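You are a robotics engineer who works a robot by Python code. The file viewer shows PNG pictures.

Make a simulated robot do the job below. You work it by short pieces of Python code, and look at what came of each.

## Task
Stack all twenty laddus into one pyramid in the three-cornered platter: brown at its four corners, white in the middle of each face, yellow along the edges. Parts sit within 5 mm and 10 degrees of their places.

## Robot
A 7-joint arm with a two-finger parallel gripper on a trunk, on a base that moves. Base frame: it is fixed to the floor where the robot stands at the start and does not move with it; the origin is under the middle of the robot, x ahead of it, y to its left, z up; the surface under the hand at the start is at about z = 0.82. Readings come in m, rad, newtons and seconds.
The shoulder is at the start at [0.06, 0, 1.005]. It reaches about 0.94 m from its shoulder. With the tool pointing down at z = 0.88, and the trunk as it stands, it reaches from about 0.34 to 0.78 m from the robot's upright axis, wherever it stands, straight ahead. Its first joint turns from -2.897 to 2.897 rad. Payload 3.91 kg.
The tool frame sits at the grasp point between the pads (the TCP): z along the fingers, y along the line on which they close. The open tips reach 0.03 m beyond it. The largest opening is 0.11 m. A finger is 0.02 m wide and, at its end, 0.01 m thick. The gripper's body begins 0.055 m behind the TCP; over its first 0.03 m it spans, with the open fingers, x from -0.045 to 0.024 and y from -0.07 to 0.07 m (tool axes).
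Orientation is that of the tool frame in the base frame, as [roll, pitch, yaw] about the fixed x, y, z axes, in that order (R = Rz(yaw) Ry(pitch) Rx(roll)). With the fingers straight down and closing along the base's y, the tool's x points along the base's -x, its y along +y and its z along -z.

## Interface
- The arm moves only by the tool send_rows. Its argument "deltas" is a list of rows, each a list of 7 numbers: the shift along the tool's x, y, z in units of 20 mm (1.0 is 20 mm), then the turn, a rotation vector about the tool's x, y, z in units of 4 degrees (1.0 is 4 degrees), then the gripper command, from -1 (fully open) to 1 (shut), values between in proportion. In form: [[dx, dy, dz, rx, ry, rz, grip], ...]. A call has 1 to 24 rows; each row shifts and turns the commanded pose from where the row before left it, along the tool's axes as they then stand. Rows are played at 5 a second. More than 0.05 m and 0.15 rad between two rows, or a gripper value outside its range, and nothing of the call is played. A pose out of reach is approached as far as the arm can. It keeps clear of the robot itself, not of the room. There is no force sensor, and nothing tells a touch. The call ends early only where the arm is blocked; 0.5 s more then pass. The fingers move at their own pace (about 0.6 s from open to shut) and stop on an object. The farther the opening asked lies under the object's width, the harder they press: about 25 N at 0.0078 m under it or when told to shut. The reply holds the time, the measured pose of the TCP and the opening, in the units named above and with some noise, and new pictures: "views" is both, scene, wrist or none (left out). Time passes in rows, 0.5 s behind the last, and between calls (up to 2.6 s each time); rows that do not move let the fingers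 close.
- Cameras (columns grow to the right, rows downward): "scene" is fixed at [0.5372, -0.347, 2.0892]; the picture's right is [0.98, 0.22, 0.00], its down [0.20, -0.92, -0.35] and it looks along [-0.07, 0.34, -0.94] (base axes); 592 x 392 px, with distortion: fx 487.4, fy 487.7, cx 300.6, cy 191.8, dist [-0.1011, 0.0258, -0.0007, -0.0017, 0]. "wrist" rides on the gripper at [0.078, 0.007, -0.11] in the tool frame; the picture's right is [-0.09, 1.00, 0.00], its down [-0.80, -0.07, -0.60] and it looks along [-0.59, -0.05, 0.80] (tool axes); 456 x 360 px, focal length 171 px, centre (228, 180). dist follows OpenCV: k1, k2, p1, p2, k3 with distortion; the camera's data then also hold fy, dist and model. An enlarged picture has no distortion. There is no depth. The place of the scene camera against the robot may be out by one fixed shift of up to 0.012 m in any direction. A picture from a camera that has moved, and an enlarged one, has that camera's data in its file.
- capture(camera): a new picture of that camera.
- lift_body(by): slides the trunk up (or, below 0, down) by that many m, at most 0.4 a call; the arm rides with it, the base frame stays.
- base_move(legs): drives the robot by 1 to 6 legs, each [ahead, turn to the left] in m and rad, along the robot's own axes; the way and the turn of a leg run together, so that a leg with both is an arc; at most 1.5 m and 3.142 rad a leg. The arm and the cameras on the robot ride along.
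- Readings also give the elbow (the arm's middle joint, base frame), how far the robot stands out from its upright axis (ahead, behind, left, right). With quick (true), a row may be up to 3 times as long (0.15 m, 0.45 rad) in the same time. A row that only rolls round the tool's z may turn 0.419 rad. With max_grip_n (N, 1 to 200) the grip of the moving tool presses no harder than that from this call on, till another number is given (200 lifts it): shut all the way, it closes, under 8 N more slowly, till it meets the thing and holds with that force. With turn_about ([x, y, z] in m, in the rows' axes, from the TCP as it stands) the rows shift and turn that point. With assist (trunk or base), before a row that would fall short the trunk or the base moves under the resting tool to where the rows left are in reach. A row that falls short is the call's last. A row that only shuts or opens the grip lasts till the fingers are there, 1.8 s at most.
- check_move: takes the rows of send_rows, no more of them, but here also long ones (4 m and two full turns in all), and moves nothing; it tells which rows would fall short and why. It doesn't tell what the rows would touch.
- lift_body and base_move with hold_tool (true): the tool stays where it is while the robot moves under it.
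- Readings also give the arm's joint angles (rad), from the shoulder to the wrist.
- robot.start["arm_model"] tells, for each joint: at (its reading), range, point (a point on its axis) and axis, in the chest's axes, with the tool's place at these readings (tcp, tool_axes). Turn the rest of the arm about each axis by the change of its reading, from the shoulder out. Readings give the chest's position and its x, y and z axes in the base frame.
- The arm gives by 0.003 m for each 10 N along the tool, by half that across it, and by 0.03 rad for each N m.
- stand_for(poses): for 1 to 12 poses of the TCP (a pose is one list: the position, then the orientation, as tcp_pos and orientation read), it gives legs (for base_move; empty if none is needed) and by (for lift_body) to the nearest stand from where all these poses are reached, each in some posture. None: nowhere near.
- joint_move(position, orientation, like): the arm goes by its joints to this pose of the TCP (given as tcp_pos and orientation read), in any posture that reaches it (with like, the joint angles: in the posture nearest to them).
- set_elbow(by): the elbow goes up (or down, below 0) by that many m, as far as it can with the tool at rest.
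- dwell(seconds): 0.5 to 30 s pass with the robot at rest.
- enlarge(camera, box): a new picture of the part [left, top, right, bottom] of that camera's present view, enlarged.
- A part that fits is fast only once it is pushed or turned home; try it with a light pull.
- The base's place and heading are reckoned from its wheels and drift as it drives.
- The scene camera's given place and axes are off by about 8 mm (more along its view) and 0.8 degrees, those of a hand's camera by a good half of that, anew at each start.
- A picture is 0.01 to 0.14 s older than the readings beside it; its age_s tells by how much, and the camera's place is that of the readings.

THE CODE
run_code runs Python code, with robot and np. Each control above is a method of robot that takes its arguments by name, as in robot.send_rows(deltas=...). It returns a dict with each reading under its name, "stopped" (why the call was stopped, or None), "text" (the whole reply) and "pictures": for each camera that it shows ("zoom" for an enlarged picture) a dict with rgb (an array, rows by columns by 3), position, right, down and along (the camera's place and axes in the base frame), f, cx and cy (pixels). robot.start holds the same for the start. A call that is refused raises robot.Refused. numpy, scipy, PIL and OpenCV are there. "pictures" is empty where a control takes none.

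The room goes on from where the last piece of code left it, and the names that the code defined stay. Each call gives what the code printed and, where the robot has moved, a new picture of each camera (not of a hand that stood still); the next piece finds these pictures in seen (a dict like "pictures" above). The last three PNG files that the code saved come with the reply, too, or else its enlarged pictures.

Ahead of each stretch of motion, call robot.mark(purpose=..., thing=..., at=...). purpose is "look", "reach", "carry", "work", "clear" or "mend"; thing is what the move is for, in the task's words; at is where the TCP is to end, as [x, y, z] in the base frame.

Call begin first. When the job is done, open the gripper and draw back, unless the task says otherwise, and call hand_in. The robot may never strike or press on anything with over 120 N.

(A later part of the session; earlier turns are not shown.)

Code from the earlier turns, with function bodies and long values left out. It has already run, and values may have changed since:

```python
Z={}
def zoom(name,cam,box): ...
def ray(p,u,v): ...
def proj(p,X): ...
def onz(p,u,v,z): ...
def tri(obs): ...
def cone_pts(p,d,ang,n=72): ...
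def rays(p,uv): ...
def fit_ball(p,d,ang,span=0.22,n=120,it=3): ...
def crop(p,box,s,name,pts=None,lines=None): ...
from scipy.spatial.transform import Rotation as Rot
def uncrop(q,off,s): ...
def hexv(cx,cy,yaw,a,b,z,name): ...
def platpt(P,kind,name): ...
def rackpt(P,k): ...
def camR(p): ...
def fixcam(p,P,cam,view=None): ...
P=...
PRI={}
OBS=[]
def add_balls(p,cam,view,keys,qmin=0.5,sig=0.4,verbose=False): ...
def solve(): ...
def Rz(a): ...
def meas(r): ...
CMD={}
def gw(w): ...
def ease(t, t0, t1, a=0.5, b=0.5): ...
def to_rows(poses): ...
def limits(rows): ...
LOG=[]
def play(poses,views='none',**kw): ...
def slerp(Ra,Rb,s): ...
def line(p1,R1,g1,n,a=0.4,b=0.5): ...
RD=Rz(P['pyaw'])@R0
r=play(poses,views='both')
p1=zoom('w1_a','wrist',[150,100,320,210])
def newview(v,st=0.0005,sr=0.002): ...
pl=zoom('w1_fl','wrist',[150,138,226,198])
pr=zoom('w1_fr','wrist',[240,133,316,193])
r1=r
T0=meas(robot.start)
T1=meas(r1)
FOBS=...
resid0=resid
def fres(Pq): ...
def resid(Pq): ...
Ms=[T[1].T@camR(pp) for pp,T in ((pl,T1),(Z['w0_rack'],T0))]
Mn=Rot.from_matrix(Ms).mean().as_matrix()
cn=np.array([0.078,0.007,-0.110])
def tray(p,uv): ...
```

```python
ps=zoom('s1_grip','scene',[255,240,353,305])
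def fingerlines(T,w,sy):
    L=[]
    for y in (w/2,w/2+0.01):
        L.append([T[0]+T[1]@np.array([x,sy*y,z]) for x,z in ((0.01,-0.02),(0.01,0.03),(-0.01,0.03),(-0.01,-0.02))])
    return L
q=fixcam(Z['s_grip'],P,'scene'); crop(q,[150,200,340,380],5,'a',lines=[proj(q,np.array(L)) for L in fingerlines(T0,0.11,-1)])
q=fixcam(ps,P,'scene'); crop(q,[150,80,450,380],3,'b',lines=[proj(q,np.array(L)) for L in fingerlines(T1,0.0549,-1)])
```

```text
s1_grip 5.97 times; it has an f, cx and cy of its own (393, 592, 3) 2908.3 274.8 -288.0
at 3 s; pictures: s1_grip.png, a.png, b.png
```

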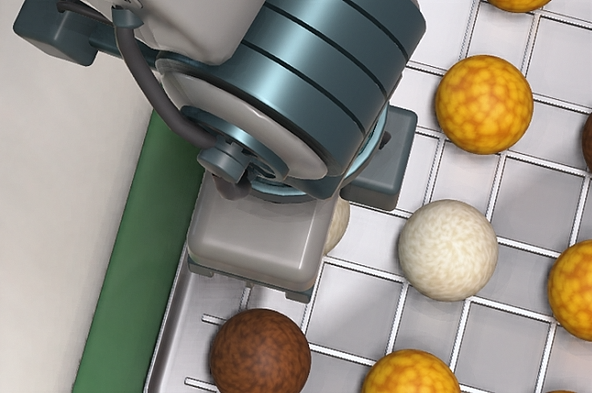

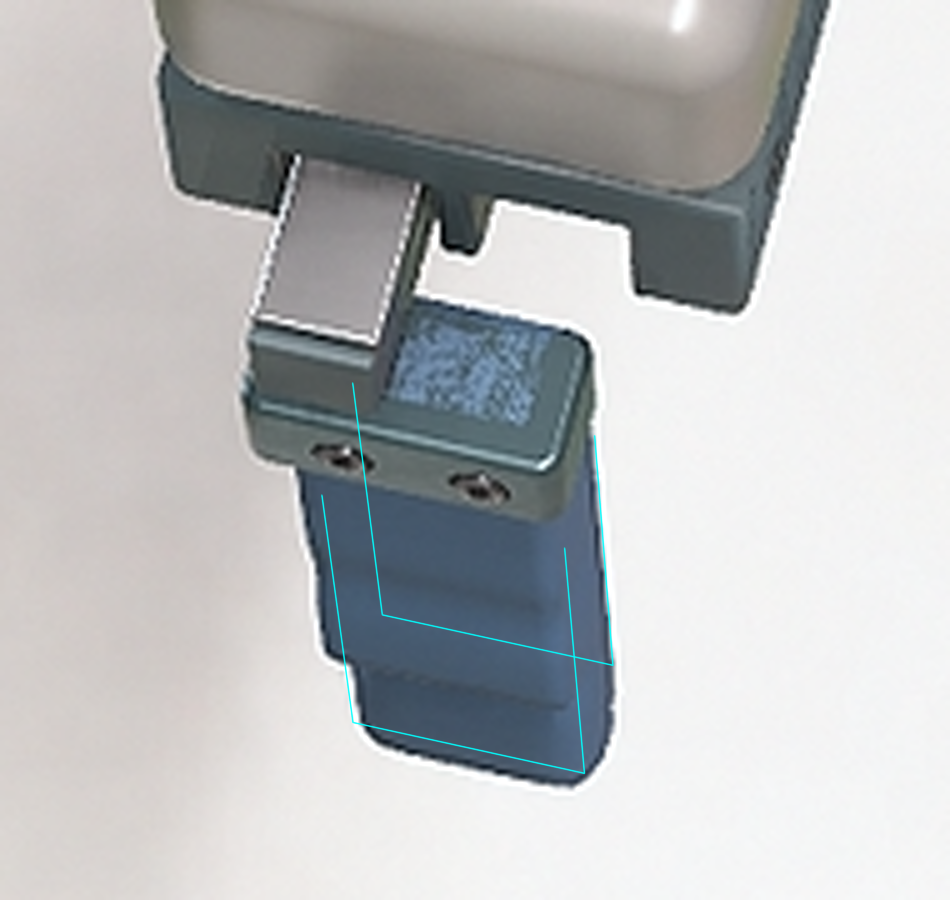

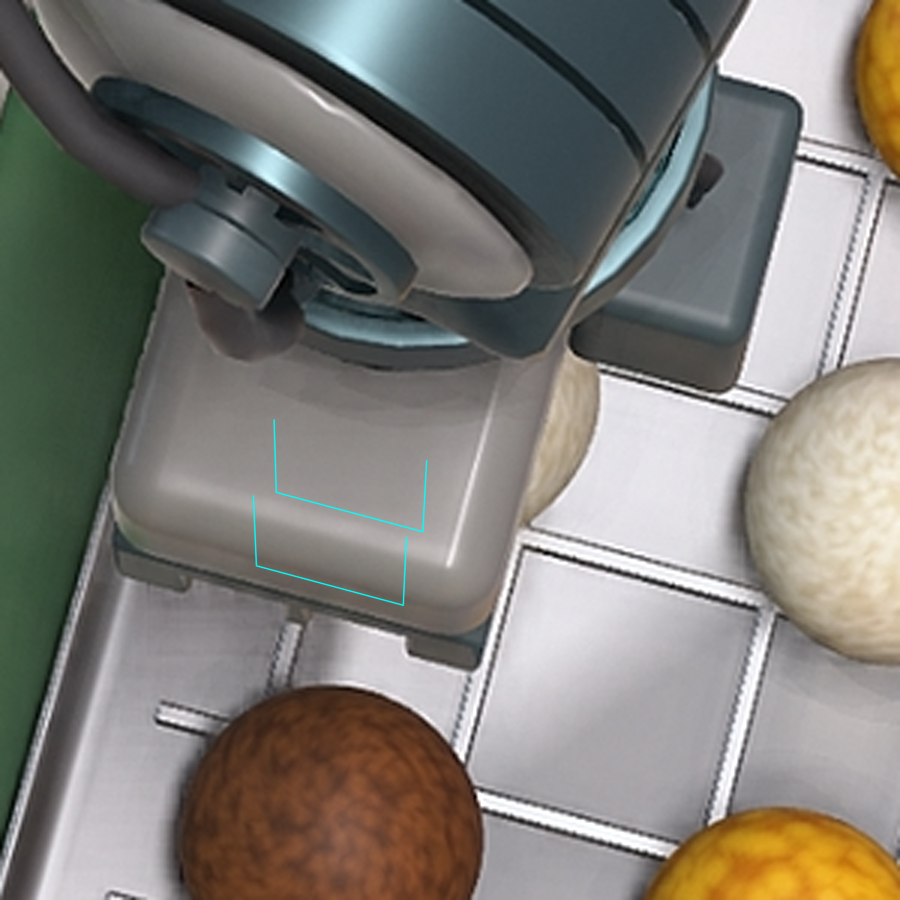

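```python
def toolcam(p,Pq):
    q=dict(p); q.update(position=cn,right=Mn[:,0],down=Mn[:,1],along=Mn[:,2]); return fixcam(q,Pq,'wrist')
P.update(dw0=0.,dw1=0.); PRI.update(fdy=0.001,dw0=0.0003,dw1=0.0004)
def fres(Pq):
    out=[]
    for p,T,w,sy,sx,uv in FOBS:
        ww={0.11:0.11+Pq['dw0'],0.0549:0.0544+Pq['dw1']}.get(w,w)
        X=np.array([sx*Pq['fx'],sy*(ww/2+0.0007+Pq['fdy']),0.03+Pq['fdz']])
        out+=list((proj(toolcam(p,Pq),X)[0]-uv)/1.2)
    return np.array(out)
newview('v0')
OBS[:]=[(t,p,cam,('v0' if cam=='wrist' and v is None else v),k,d,s) for t,p,cam,v,k,d,s in OBS]
for i in range(3): PRI['wt%d'%i]=0.005; PRI['st%d'%i]=0.012
rr=solve(); print(fres(P).round(1)); X=rackpt(P,(0,3)); print(X)
tgt=X+[0,0,0.03-0.006]
robot.mark(purpose='reach',thing='white laddu',at=tgt.tolist())
r=play(line(tgt,RD,CMD['g'],5),views='wrist')
p2=zoom('w2_c','wrist',[175,108,285,195]); p2a=zoom('w2_a','wrist',[120,95,340,215])
```

```text
rms 0.52 px=0.5554(1.5) py=0.2871(1.1) pyaw=-0.0321(2.9) pa=0.0584(0.2) pb=0.0978(0.3) pt=0.0025(0.1) pzt=0.8566(1.9) pzf=0.8341(1.9) fa=0.0698(0.3) fb=0.1091(0.4) rx=0.5985(1.1) ry=-0.0544(0.7) rz=0.8559(1.8) ryaw=-0.0334(2.9) rp=0.0638(0.2) D=0.0419(0.1) st0=-0.0033(2.8) sr0=0.0059(1.6) wt0=0.0007(0.3) wr0=0.0009(2.3) st1=0.0071(2.2) sr1=0.0039(2.2) wt1=0.0032(0.5) wr1=-0.0009(2.1) st2=0.0202(3.4) sr2=-0.0134(2.8) wt2=0.0068(1.6) wr2=-0.0062(2.1) fx=0.0099(0.2) fdz=-0.0000(0.3) fdy=0.0007(0.5) dw0=0.0000(0.3) dw1=0.0000(0.4)
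[-0.4  0.2  0.2 -2.1 -0.6  0.1  0.4 -0.3 -0.2  0.6  0.8  1.   0.  -0.6
  0.1  2.7]
[ 0.50067487 -0.11501109  0.85591038]
t 4.8 n 5 tcp [ 0.4982 -0.1144  0.8815] err mm [-2.5  0.6  1.6] rot mrad [-2.7 -3.9  3.1] w 0.0549 stopped None
w2_c 4.14 times; it has an f, cx and cy of its own (360, 456, 3) 708.4 219.7 297.9
w2_a 2.07 times; it has an f, cx and cy of its own (360, 456, 3) 354.8 223.9 231.8
at 5 s; pictures: scene, wrist, w2_c.png, w2_a.png
```

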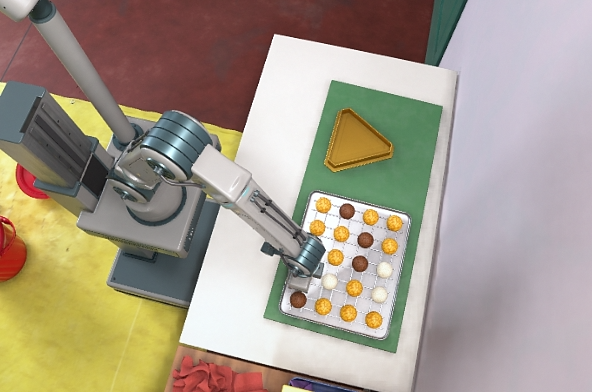

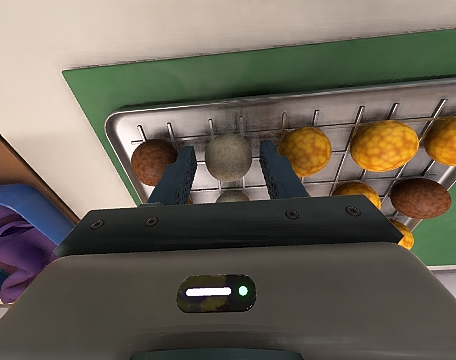

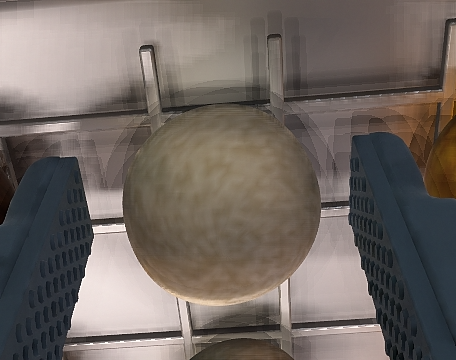

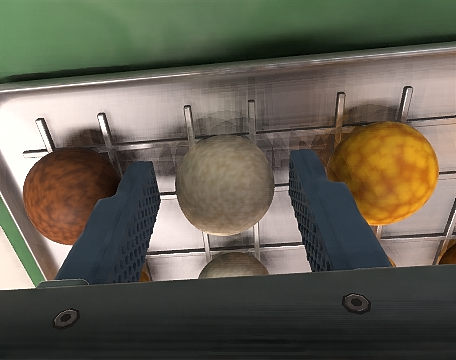

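```python
r2=r; T2=meas(r2); print(r2['text'])
print(T2[1].T@(p2['position']-T2[0]), T2[1].T@p2['along'])
def ball_in_tool(p,guess=(0,0,0.026),verbose=True):
    q=toolcam(p,P); d=np.array(guess)-q['position']; L=np.linalg.norm(d)
    d,ang,ql,e=fit_ball(q,d/L,np.arcsin(P['D']/2/L),span=0.2,it=4)
    X=q['position']+d*P['D']/2/np.sin(ang)
    if verbose: print('ball in tool mm',(X*1e3).round(2),'q',round(ql,2))
    return X,e
X,e=ball_in_tool(p2); crop(p2,[80,70,380,340],3,'a',pts=e)
X,e=ball_in_tool(p2a)
newview('v2')
print(add_balls(p2,'wrist','v2',[(0,3)],verbose=True),add_balls(p2a,'wrist','v2',[(0,4),(0,2)],verbose=True))
p2b=robot.enlarge(camera='wrist',box=[335,105,456,225])['pictures']['zoom']
print(add_balls(p2b,'wrist','v2',[(0,1),(1,0)],verbose=True))
rr=solve()
for v in ('v0','v1','v2'): print(v,[round(P[v+c+str(i)]*1e3,1) for c in 'tr' for i in range(3)])
```

```text
t: 4.8
tcp_pos: [0.4982, -0.1144, 0.8815]
orientation: [-3.139, 0.004, 3.107]
gripper_width: 0.0549
joint angles: [0.211, 0.438, -0.059, 2.012, 0.042, 0.684, -0.262]
elbow: [0.252, -0.0429, 1.3327]
joints allow a turn about the tool's z of: [4.189, -3.665]
trunk travel left (down, up): [-0.45, 0.16]
robot x, y, heading: [-0.0012, -0.0019, -0.003]
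stands out: [0.554, 0.25, 0.258, 0.258]
chest position: [0.0057, -0.0005, 1.0044]
chest axes: [[1.0, 0.0, -0.0054], [0.0, 1.0, 0.0], [0.0054, 0.0, 1.0]]
[ 0.07578889  0.00488419 -0.10901706] [-0.59074439 -0.05010096  0.80530201]
ball in tool mm [-1.83  0.82 26.39] q 0.39
ball in tool mm [-1.72  0.64 26.22] q 0.57
(0, 3) 0.42 0.0413
(0, 4) 0.52 0.0421
(0, 2) 0.61 0.0416
0 2
(0, 1) 0.62 0.0419
(1, 0) 0.82 0.0421
2
rms 0.55 px=0.5561(1.4) py=0.2884(1.1) pyaw=-0.0306(2.8) pa=0.0586(0.2) pb=0.0982(0.3) pt=0.0025(0.1) pzt=0.8550(1.9) pzf=0.8324(1.9) fa=0.0701(0.3) fb=0.1096(0.4) rx=0.6000(1.2) ry=-0.0544(0.6) rz=0.8543(1.8) ryaw=-0.0318(2.7) rp=0.0641(0.2) D=0.0421(0.1) st0=-0.0020(2.8) sr0=0.0057(1.6) wt0=0.0006(0.3) wr0=0.0009(2.2) st1=0.0072(2.2) sr1=0.0034(2.2) wt1=0.0032(0.5) wr1=-0.0008(2.0) st2=0.0162(3.2) sr2=-0.0148(2.6) wt2=0.0068(1.6) wr2=-0.0063(2.0) fx=0.0099(0.2) fdz=-0.0000(0.3) fdy=0.0007(0.5) dw0=0.0000(0.3) dw1=0.0000(0.4)
v0 [np.float64(-0.1), np.float64(0.2), np.float64(0.0), np.float64(0.0), np.float64(-0.6), np.float64(2.6)]
v1 [np.float64(0.8), np.float64(-0.4), np.float64(-0.6), np.float64(-1.3), np.float64(0.2), np.float64(-1.1)]
v2 [np.float64(-0.5), np.float64(0.1), np.float64(0.5), np.float64(0.7), np.float64(0.5), np.float64(-0.8)]
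at 5 s; pictures: a.png
```

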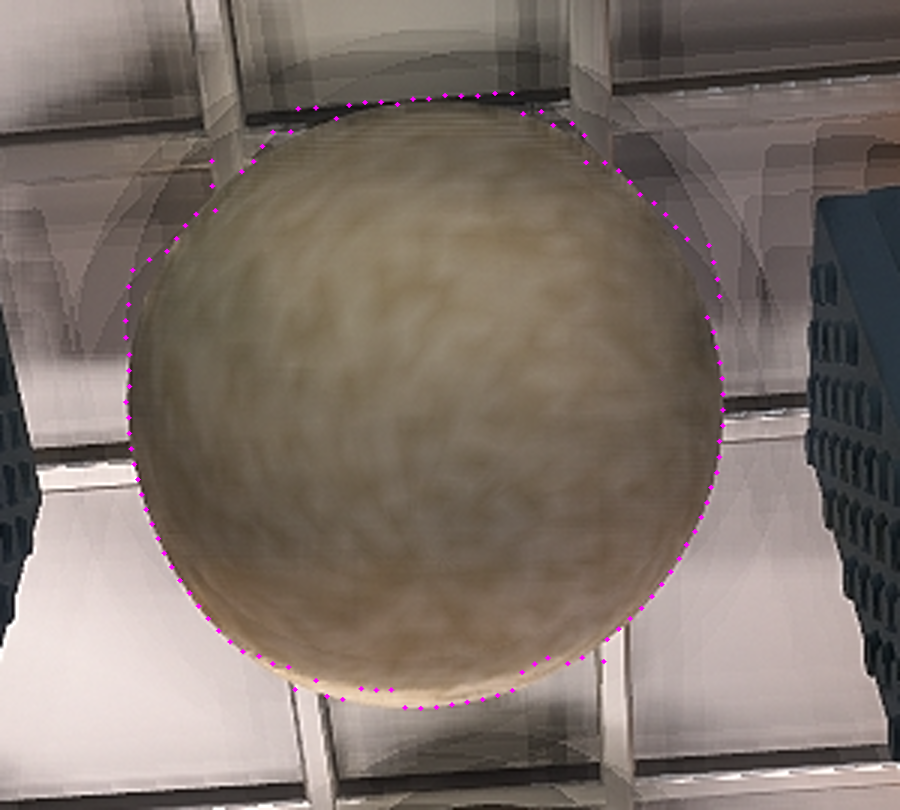

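```python
robot.mark(purpose='reach',thing='white laddu',at=CMD['p'].tolist())
r=play([(CMD['p'],CMD['R'],1.0)],views='wrist',max_grip_n=8); r3=r; T3=meas(r); print(r['text'])
p3=zoom('w3_c','wrist',[175,108,285,195]); print(p3['position'],p2['position'])
X,e=ball_in_tool(p3)
pl3=zoom('w3_fl','wrist',[158,138,234,198]); pr3=zoom('w3_fr','wrist',[232,133,308,193])
crop(pl3,[100,20,330,340],3,'a'); crop(pr3,[90,20,320,340],3,'b'); crop(p3,[40,70,420,360],2.5,'c',pts=e)
```

```text
t 6.1 n 1 tcp [ 0.4981 -0.1144  0.8816] err mm [-2.6  0.6  1.7] rot mrad [-1.6  1.1  2.1] w 0.0409 stopped None
t: 6.1
tcp_pos: [0.4981, -0.1144, 0.8816]
orientation: [-3.14, -0.001, 3.106]
gripper_width: 0.0409
joint angles: [0.209, 0.44, -0.059, 2.009, 0.04, 0.691, -0.26]
elbow: [0.2491, -0.0434, 1.3353]
joints allow a turn about the tool's z of: [4.189, -3.665]
trunk travel left (down, up): [-0.45, 0.16]
robot x, y, heading: [-0.0012, -0.0019, -0.003]
stands out: [0.555, 0.25, 0.258, 0.258]
chest position: [0.0057, -0.0005, 1.0044]
chest axes: [[1.0, 0.0, -0.0054], [0.0, 1.0, 0.0], [0.0054, 0.0, 1.0]]
w3_c 4.14 times; it has an f, cx and cy of its own (360, 456, 3) 708.4 219.7 297.9
[ 0.4221 -0.1048  0.9906] [ 0.4222 -0.1066  0.9902]
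ball in tool mm [-2.58  0.06 26.37] q 0.39
w3_fl 6.00 times; it has an f, cx and cy of its own (360, 456, 3) 1027.2 420.0 252.0
w3_fr 6.00 times; it has an f, cx and cy of its own (360, 456, 3) 1027.2 -24.0 282.0
at 6 s; pictures: scene, wrist, a.png, b.png, c.png
```

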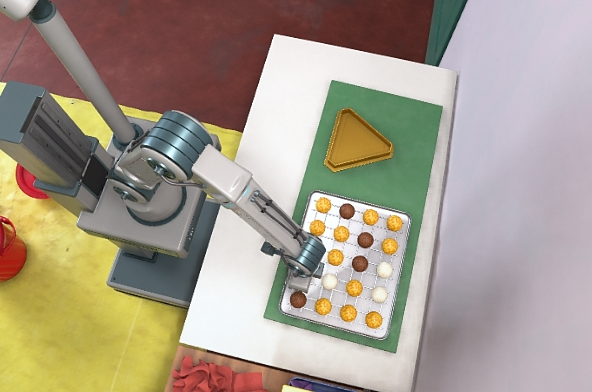

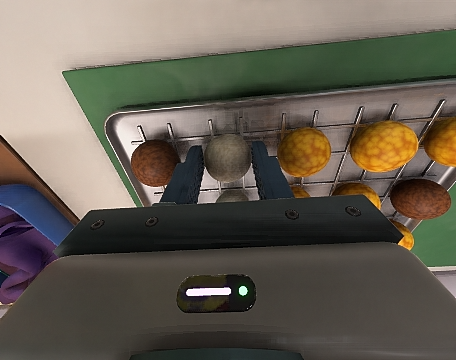

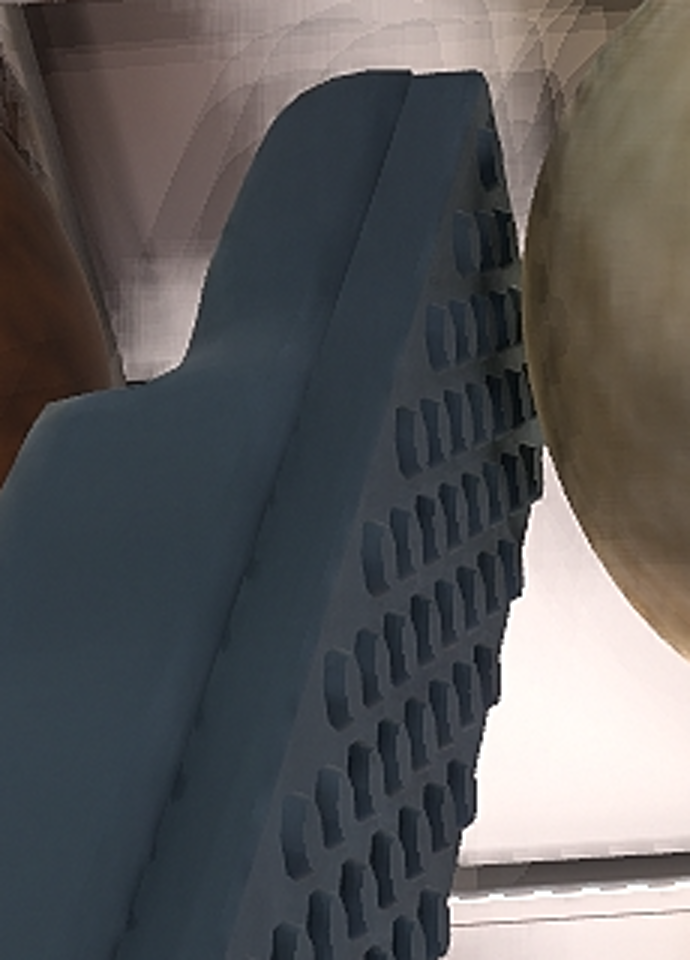

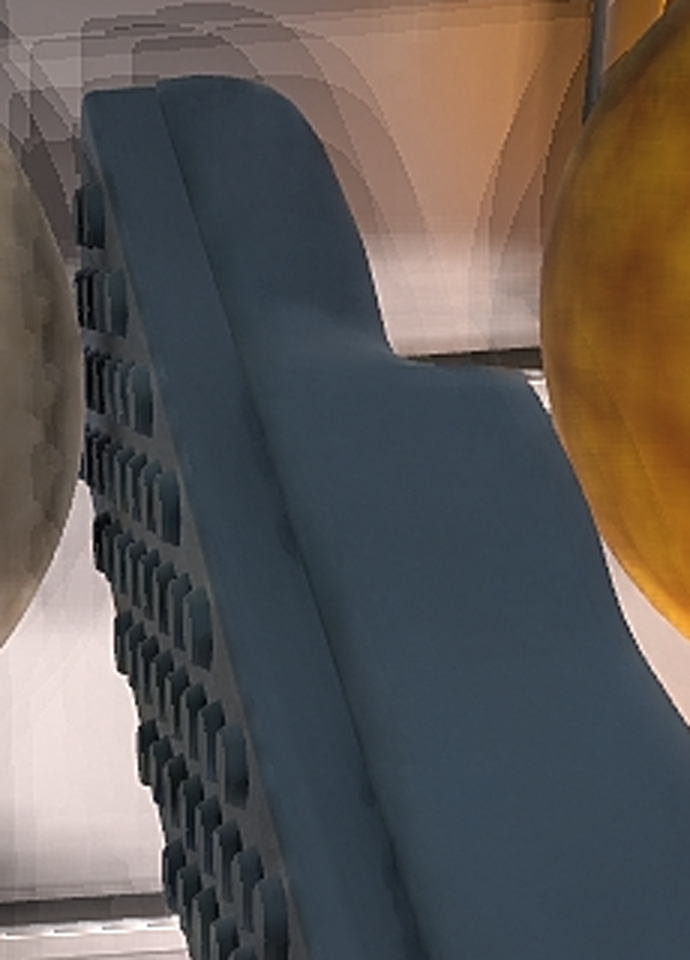

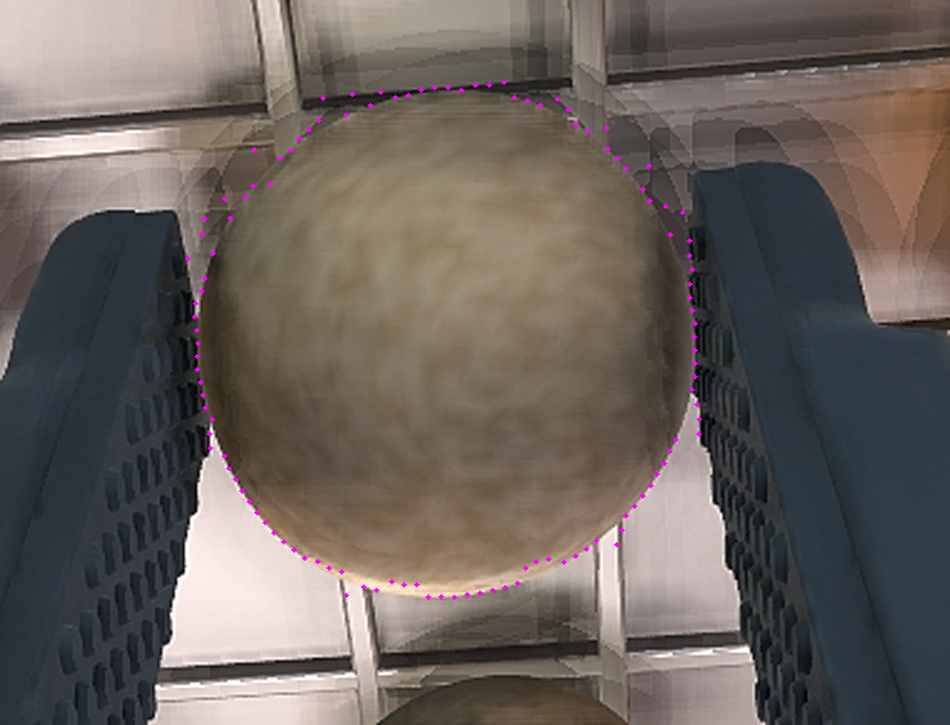

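```python
FOBS+=[(pl3,T3,0.0409,-1,1,uncrop((483,72),(100,20),3)),(pr3,T3,0.0409,1,1,uncrop((85,93),(90,20),3))]
PRI['dw1']=0.002
rr=solve(); print(fres(P).round(1))
HB,e=ball_in_tool(p3)
def arc(p1,R1,ztop,n_up,n_tr,n_dn,s_up,s_dn,g=None,gspan=None,off=np.zeros(3),trab=(0.35,0.4),dnab=(0.35,0.65),upab=(0.5,0.5),rspan=None):
    # the tool point 'off' rises to ztop, crosses, and sinks to p1; the three parts overlap
    Ra,g0=CMD['R'],CMD['g']; p0=CMD['p']+Ra@off
    t_tr=s_up; t_dn=t_tr+n_tr-s_dn; n=int(np.ceil(max(t_dn+n_dn,t_tr+n_tr)-1e-6)); t=np.arange(1,n+1)
    a=ease(t,0,n_up,*upab); b=ease(t,t_tr,t_tr+n_tr,*trab); c=ease(t,t_dn,t_dn+n_dn,*dnab)
    rs=rspan or (t_tr,t_tr+n_tr); rb=ease(t,*rs,0.3,0.3)
    gs=ease(t,*gspan,0.2,0.2) if gspan else np.ones(n); g=g0 if g is None else g
    out=[]
    for i in range(n):
        q=p0+(p1-p0)*b[i]; q[2]=p0[2]+(ztop-p0[2])*a[i]+(p1[2]-ztop)*c[i]; R=slerp(Ra,R1,rb[i])
        out.append((q-R@off,R,g0+(g-g0)*gs[i]))
    return out
def show(poses,off=np.zeros(3)):
    print(len(poses),np.round(limits(to_rows(poses)),3)); print(np.array([(q+R@off)*1e3 for q,R,g in poses]).round(0).T.astype(int))
M=np.array([P['px'],P['py'],P['pzf']+P['D']/2]); print(M)
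poses=arc(M+[0,0,0.045],RD,P['rz']+0.075,5,14,4,3,4,off=HB); show(poses,HB)
robot.mark(purpose='carry',thing='white laddu',at=poses[-1][0].tolist())
r=play(poses,views='both'); r4=r; print(r['text'])
p4=zoom('w4_a','wrist',[130,75,330,215]); X,e=ball_in_tool(p4)
```

```text
rms 0.55 px=0.5565(1.3) py=0.2884(1.1) pyaw=-0.0303(2.7) pa=0.0586(0.2) pb=0.0982(0.3) pt=0.0025(0.1) pzt=0.8541(1.5) pzf=0.8315(1.6) fa=0.0701(0.3) fb=0.1096(0.4) rx=0.6005(1.1) ry=-0.0545(0.6) rz=0.8534(1.4) ryaw=-0.0315(2.6) rp=0.0641(0.2) D=0.0421(0.1) st0=-0.0015(2.7) sr0=0.0057(1.6) wt0=0.0006(0.3) wr0=0.0009(2.2) st1=0.0077(2.2) sr1=0.0033(2.1) wt1=0.0031(0.4) wr1=-0.0005(2.0) st2=0.0170(3.1) sr2=-0.0151(2.5) wt2=0.0079(1.1) wr2=-0.0066(1.9) fx=0.0099(0.1) fdz=-0.0000(0.3) fdy=0.0003(0.2) dw0=0.0000(0.3) dw1=0.0004(0.3)
[-0.2 -0.1  0.3 -2.2 -0.4  0.   0.6 -0.3 -0.1  0.5  0.9  0.9  0.1 -0.6
  0.1  2.8 -0.4  0.2 -0.2  0.2]
ball in tool mm [-2.61 -0.1  26.62] q 0.37
[0.55653917 0.28836746 0.85259222]
17 [0.047 0.   ]
[[ 503  503  503  503  505  508  513  519  525  531  537  543  549  553
   555  556  557]
 [-115 -115 -115 -114 -104  -80  -43    2   49   95  141  187  228  260
   279  287  288]
 [ 857  876  905  925  928  928  928  928  928  928  928  928  928  923
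   909  899  898]]
t 9.9 n 17 tcp [0.5517 0.2901 0.9252] err mm [-2.2  1.5  1. ] rot mrad [-0.5  3.   5.1] w 0.0409 stopped None
t: 9.9
tcp_pos: [0.5517, 0.2901, 0.9252]
orientation: [-3.141, -0.003, 3.109]
gripper_width: 0.0409
joint angles: [-0.482, 0.625, 0.08, 1.525, -0.059, 0.993, 0.614]
elbow: [0.2831, 0.1181, 1.2895]
joints allow a turn about the tool's z of: [3.142, -4.189]
trunk travel left (down, up): [-0.45, 0.16]
robot x, y, heading: [-0.0012, -0.0019, -0.003]
stands out: [0.61, 0.25, 0.346, 0.258]
chest position: [0.0057, -0.0003, 1.0044]
chest axes: [[1.0, 0.0, -0.0054], [0.0, 1.0, -0.0002], [0.0054, 0.0002, 1.0]]
w4_a 2.28 times; it has an f, cx and cy of its own (360, 456, 3) 390.3 223.4 259.8
ball in tool mm [-3.29 -0.07 27.9 ] q 0.58
at 10 s; pictures: scene, wrist, w4_a.png
```

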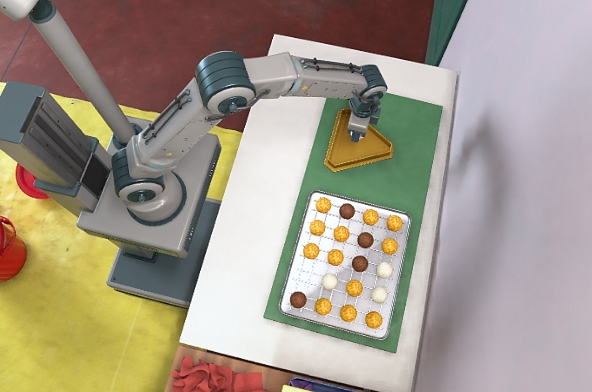

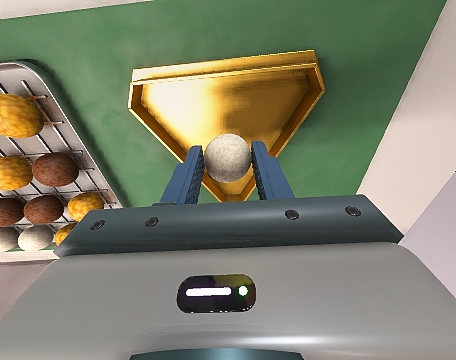

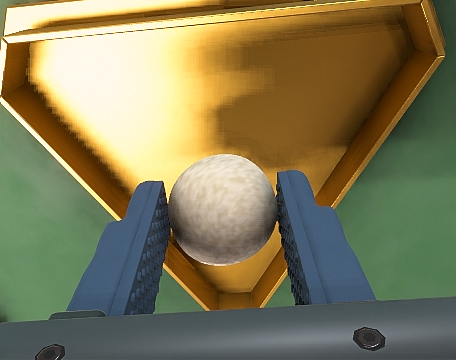

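```python
T4=meas(r4)
pC=zoom('w4_C','wrist',[115,60,191,120]); pA=zoom('w4_A','wrist',[265,42,341,102]); pB=zoom('w4_B','wrist',[190,150,266,210])
pb=robot.enlarge(camera='wrist',box=[175,108,285,195])['pictures']['zoom']; X,e=ball_in_tool(pb)
pr4=robot.enlarge(camera='wrist',box=[0,85,150,255])['pictures']['zoom']
ps4=robot.enlarge(camera='scene',box=[312,105,408,175])['pictures']['zoom']
def platlines(q):
    return [proj(q,np.array([platpt(P,k,n) for n in ('A1','A2','B1','B2','C1','C2','A1')])) for k in ('ot','it','if','fl')]
def platpts(q): return np.concatenate([proj(q,np.array([platpt(P,k,n) for n in ('A1','A2','B1','B2','C1','C2')])) for k in ('ot','it','if','of','fl')])
crop(pC,[40,20,300,360],3,'a',pts=platpts(fixcam(pC,P,'wrist')))
crop(pA,[160,20,420,360],3,'b',pts=platpts(fixcam(pA,P,'wrist')))
crop(pB,[100,160,400,340],3,'c',pts=platpts(fixcam(pB,P,'wrist')))
```

```text
w4_C 6.00 times; it has an f, cx and cy of its own (360, 456, 3) 1027.2 678.0 720.0
w4_A 6.00 times; it has an f, cx and cy of its own (360, 456, 3) 1027.2 -222.0 828.0
w4_B 6.00 times; it has an f, cx and cy of its own (360, 456, 3) 1027.2 228.0 180.0
ball in tool mm [-3.35 -0.05 27.59] q 0.46
at 10 s; pictures: a.png, b.png, c.png
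```

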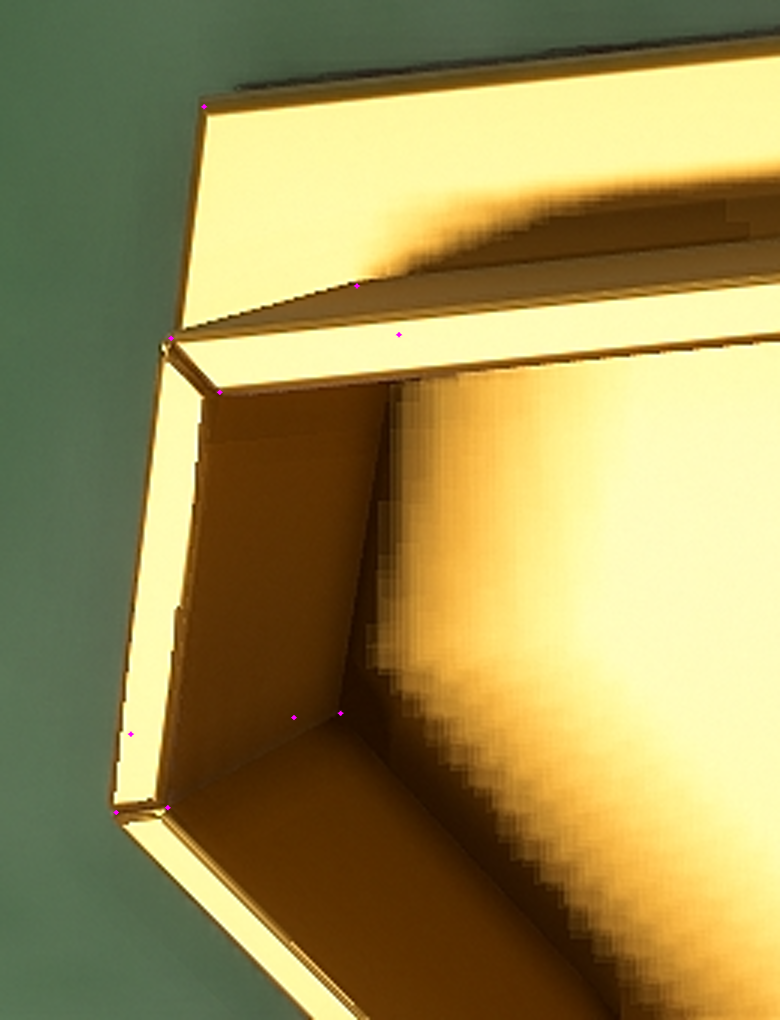

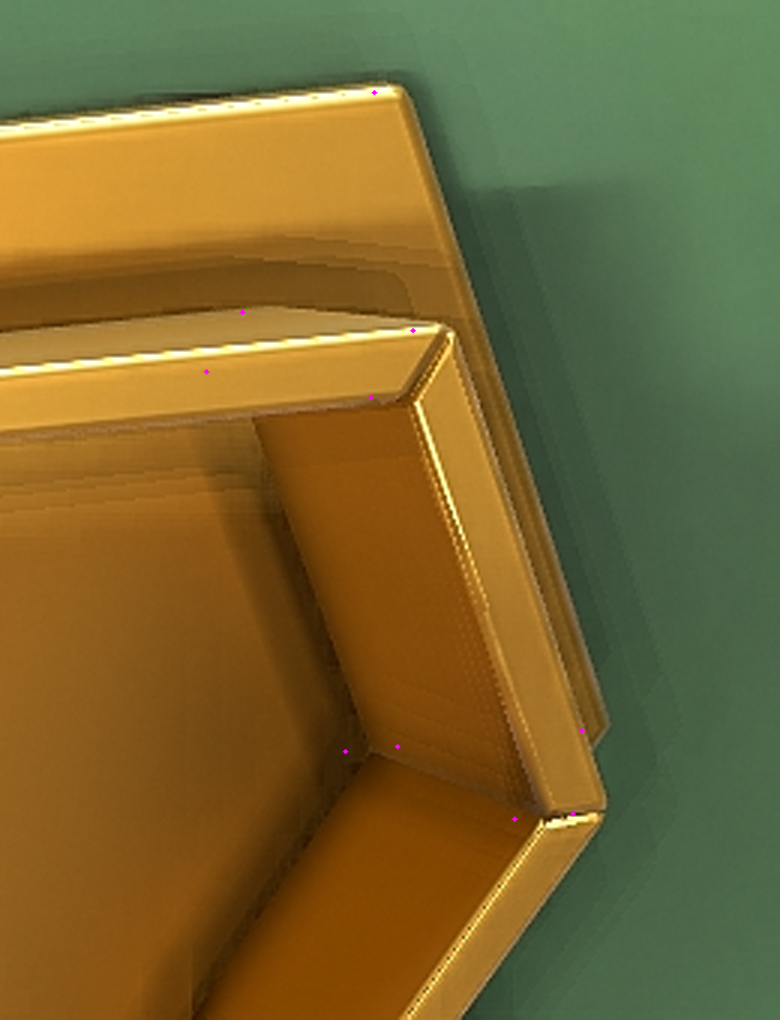

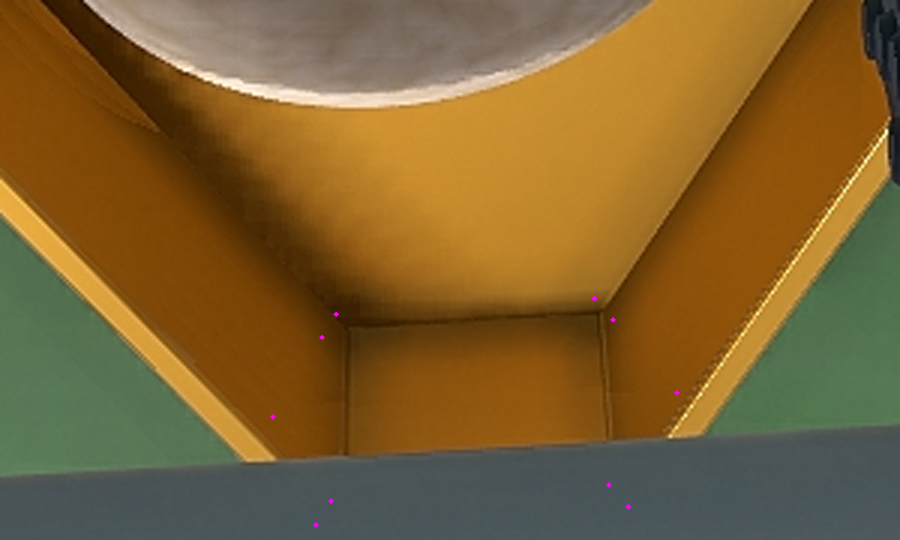

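```python
newview('v4',0.0008,0.003)
for v in ('v0','v1','v2'):
    for i in range(3): PRI[v+'t%d'%i]=0.0008; PRI[v+'r%d'%i]=0.003
for p,off,pts in ((pC,(40,20),{('fl','C2'):(201,101),('of','C2'):(360,283),('ot','C2'):(163,337),('it','C2'):(212,396),('if','C1'):(340,712),('it','C1'):(164,806),('ot','C1'):(111,817)}),
 (pA,(160,20),{('fl','A1'):(404,85),('fl','A2'):(609,725),('of','A1'):(272,306),('ot','A1'):(449,321),('it','A1'):(406,402),('if','A2'):(373,752),('it','A2'):(540,816),('ot','A2'):(607,813)}),
 (pB,(100,160),{('if','B2'):(347,327),('if','B1'):(601,313)})):
    for k,q in pts.items(): OBS.append(('plat',p,'wrist','v4',k,np.array(uncrop(q,off,3)),1.0))
print(add_balls(pr4,'wrist','v4',[(1,0),(2,0),(3,0),(2,1)],verbose=True,sig=0.6))
rr=solve()
for v in ('v0','v1','v2','v4'): print(v,[round(float(P[v+c+str(i)])*1e3,1) for c in 'tr' for i in range(3)])
def true_tool(p,view):
    q=fixcam(p,P,'wrist',view); t=toolcam(p,P); R=camR(q)@camR(t).T; return q['position']-R@t['position'],R
for p,v,i in ((p1,'v1',0),(p2,'v2',1),(pC,'v4',3)):
    pp,RR=true_tool(p,v); print(v,'true-cmd',((pp-LOG[i][0])*1e3).round(1),(Rot.from_matrix(RR@LOG[i][1].T).as_rotvec()*1e3).round(1),'true-meas',((pp-meas(LOG[i][2])[0])*1e3).round(1))
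HB,e=ball_in_tool(pb); crop(pb,[40,70,420,360],2.5,'c',pts=e)
pp,RR=true_tool(pC,'v4'); print('ball',pp+RR@HB)
q=fixcam(ps4,P,'scene'); t=np.linspace(0,6.28,40); d=pp+RR@HB-q['position']; L=np.linalg.norm(d); d/=L
crop(q,[150,0,450,260],3,'a',pts=proj(q,pp+RR@HB+cone_pts(q,d,0,40)*P['D']/2),lines=[proj(q,np.array(L)) for L in fingerlines((pp,RR),0.0409,-1)])
```

```text
(1, 0) 0.69 0.0421
(2, 0) 0.59 0.0424
(3, 0) 0.48 0.0388
(2, 1) 0.7 0.0419
3
rms 0.58 px=0.5564(0.9) py=0.2886(0.8) pyaw=-0.0304(2.2) pa=0.0586(0.2) pb=0.0982(0.3) pt=0.0026(0.1) pzt=0.8551(1.3) pzf=0.8324(1.3) fa=0.0701(0.2) fb=0.1096(0.3) rx=0.6006(1.0) ry=-0.0542(0.6) rz=0.8534(1.3) ryaw=-0.0310(2.1) rp=0.0642(0.2) D=0.0422(0.1) st0=0.0001(2.6) sr0=0.0058(1.6) wt0=0.0005(0.3) wr0=0.0015(2.1) st1=0.0074(2.2) sr1=0.0021(1.9) wt1=0.0032(0.4) wr1=-0.0003(2.0) st2=0.0152(2.9) sr2=-0.0154(2.1) wt2=0.0079(1.1) wr2=-0.0067(1.7) fx=0.0099(0.1) fdz=-0.0000(0.3) fdy=0.0003(0.2) dw0=0.0000(0.3) dw1=0.0004(0.3)
v0 [-0.2, 0.2, 0.5, 0.5, -1.1, 2.5]
v1 [0.9, -0.3, -0.4, -1.1, 0.4, -0.8]
v2 [-0.6, 0.3, 0.8, 0.6, 0.7, -0.9]
v4 [0.1, -0.2, -0.9, -1.4, 0.5, -0.6]
v1 true-cmd [-0.1 -0.4  0.7] [-2.5 -3.1  3.3] true-meas [ 1.2 -1.8 -0.2]
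v2 true-cmd [-1.2 -1.1  1.2] [-1.3 -1.6  3.3] true-meas [ 1.3 -1.7 -0.4]
v4 true-cmd [-0.5  1.2  0. ] [-3.6  3.3  4.7] true-meas [ 1.8 -0.4 -1. ]
ball in tool mm [-3.39 -0.05 27.69] q 0.42
ball [0.55676461 0.28946483 0.89651119]
at 10 s; pictures: c.png, a.png
```

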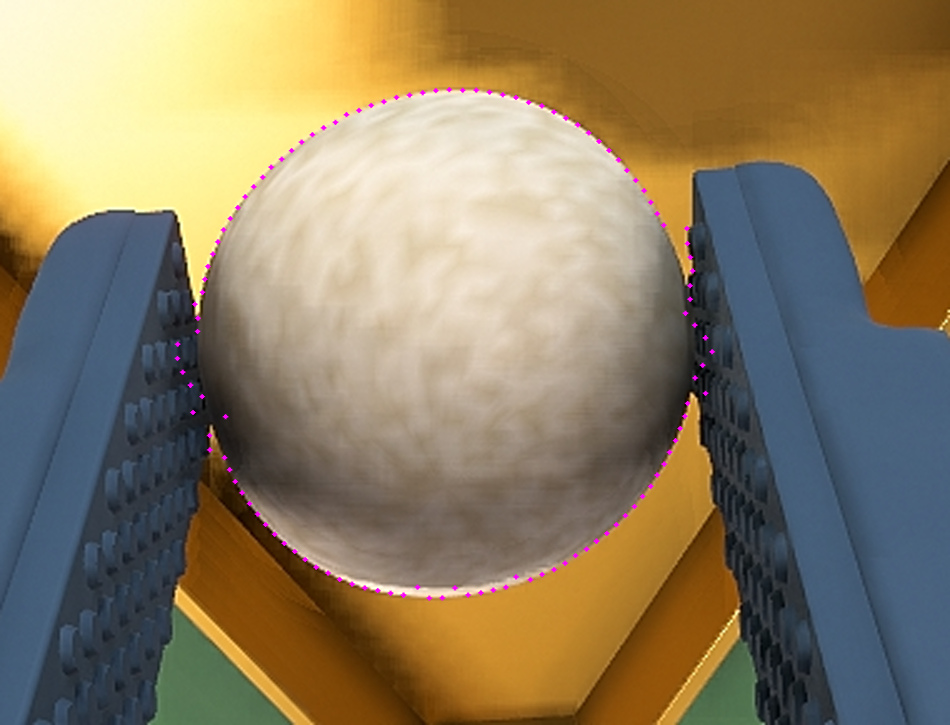

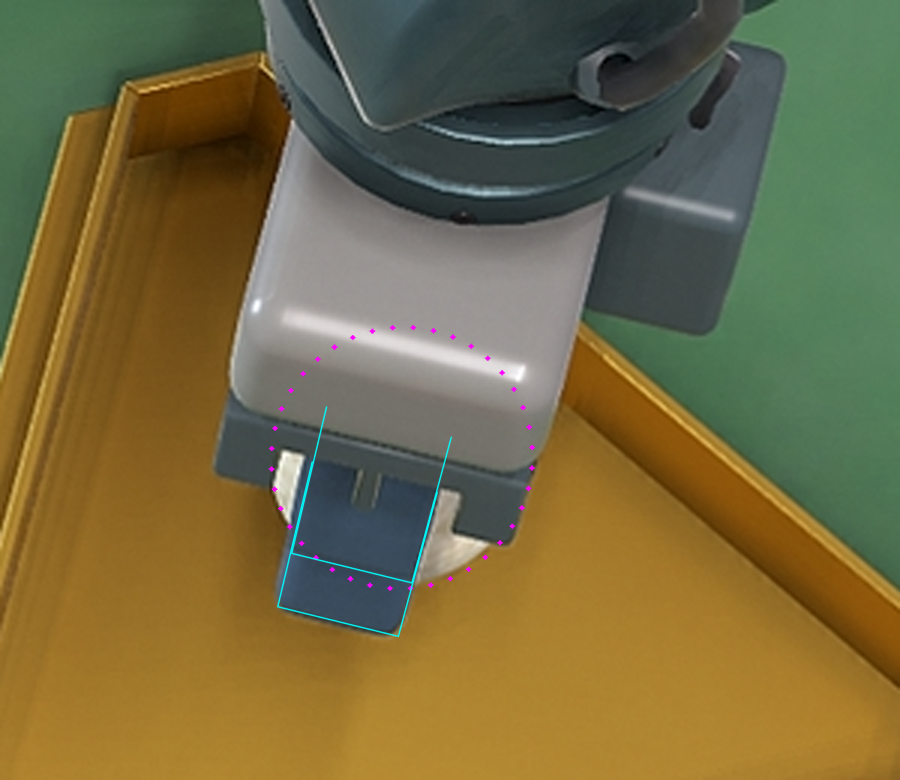

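```python
M=np.array([P['px'],P['py'],P['pzf']+P['D']/2])
tgt=CMD['p']+(M-(pp+RR@HB)); print(tgt)
robot.mark(purpose='carry',thing='white laddu',at=tgt.tolist())
poses=line(tgt,RD,1.0,5,0.3,0.7); poses+=[poses[-1],(tgt,RD,gw(0.050))]
r=play(poses,views='wrist'); r5=r
p5=zoom('w5_c','wrist',[175,108,285,195]); X,e=ball_in_tool(p5)
p5a=zoom('w5_a','wrist',[90,60,360,220])
```

```text
[0.55352842 0.28769366 0.88117005]
t 11.7 n 7 tcp [0.552  0.2883 0.882 ] err mm [-1.5  0.6  0.8] rot mrad [-3.6  0.1  1.1] w 0.0499 stopped None
w5_c 4.14 times; it has an f, cx and cy of its own (360, 456, 3) 708.4 219.7 297.9
ball in tool mm [-3.46 -0.04 29.92] q 0.57
w5_a 1.69 times; it has an f, cx and cy of its own (360, 456, 3) 289.1 233.1 247.6
at 12 s; pictures: scene, wrist, w5_c.png, w5_a.png
```

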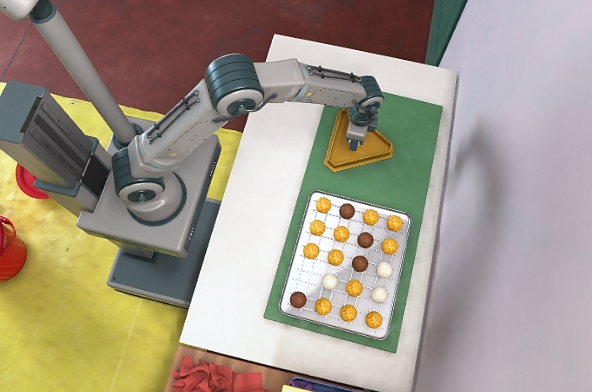

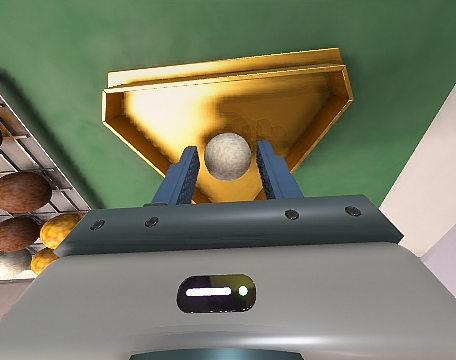

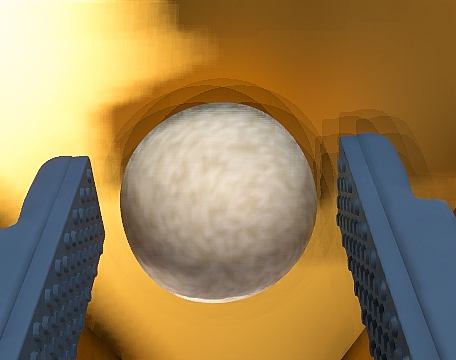

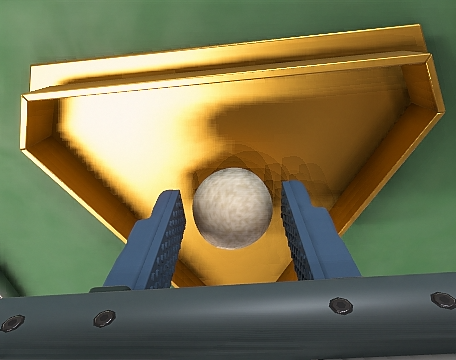

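```python
pC5=robot.enlarge(camera='wrist',box=[90,65,166,125])['pictures']['zoom']; pA5=robot.enlarge(camera='wrist',box=[290,44,366,104])['pictures']['zoom']
crop(pC5,[40,20,300,360],3,'a',pts=platpts(fixcam(pC5,P,'wrist')))
crop(pA5,[160,10,420,360],3,'b',pts=platpts(fixcam(pA5,P,'wrist')))
X5,e=ball_in_tool(p5,guess=(-0.003,0,0.03)); crop(p5,[40,70,420,360],2.5,'c',pts=e)
print(r5['text'])
```

```text
ball in tool mm [-3.46 -0.04 29.91] q 0.6
t: 11.7
tcp_pos: [0.552, 0.2883, 0.882]
orientation: [-3.138, 0.0, 3.105]
gripper_width: 0.0499
joint angles: [-0.483, 0.679, 0.075, 1.562, -0.065, 0.897, 0.616]
elbow: [0.2957, 0.128, 1.2769]
joints allow a turn about the tool's z of: [3.142, -4.189]
trunk travel left (down, up): [-0.45, 0.16]
robot x, y, heading: [-0.0012, -0.0019, -0.003]
stands out: [0.611, 0.25, 0.345, 0.258]
chest position: [0.0058, -0.0003, 1.0044]
chest axes: [[1.0, 0.0, -0.0055], [0.0, 1.0, -0.0002], [0.0055, 0.0002, 1.0]]
at 12 s; pictures: a.png, b.png, c.png
```

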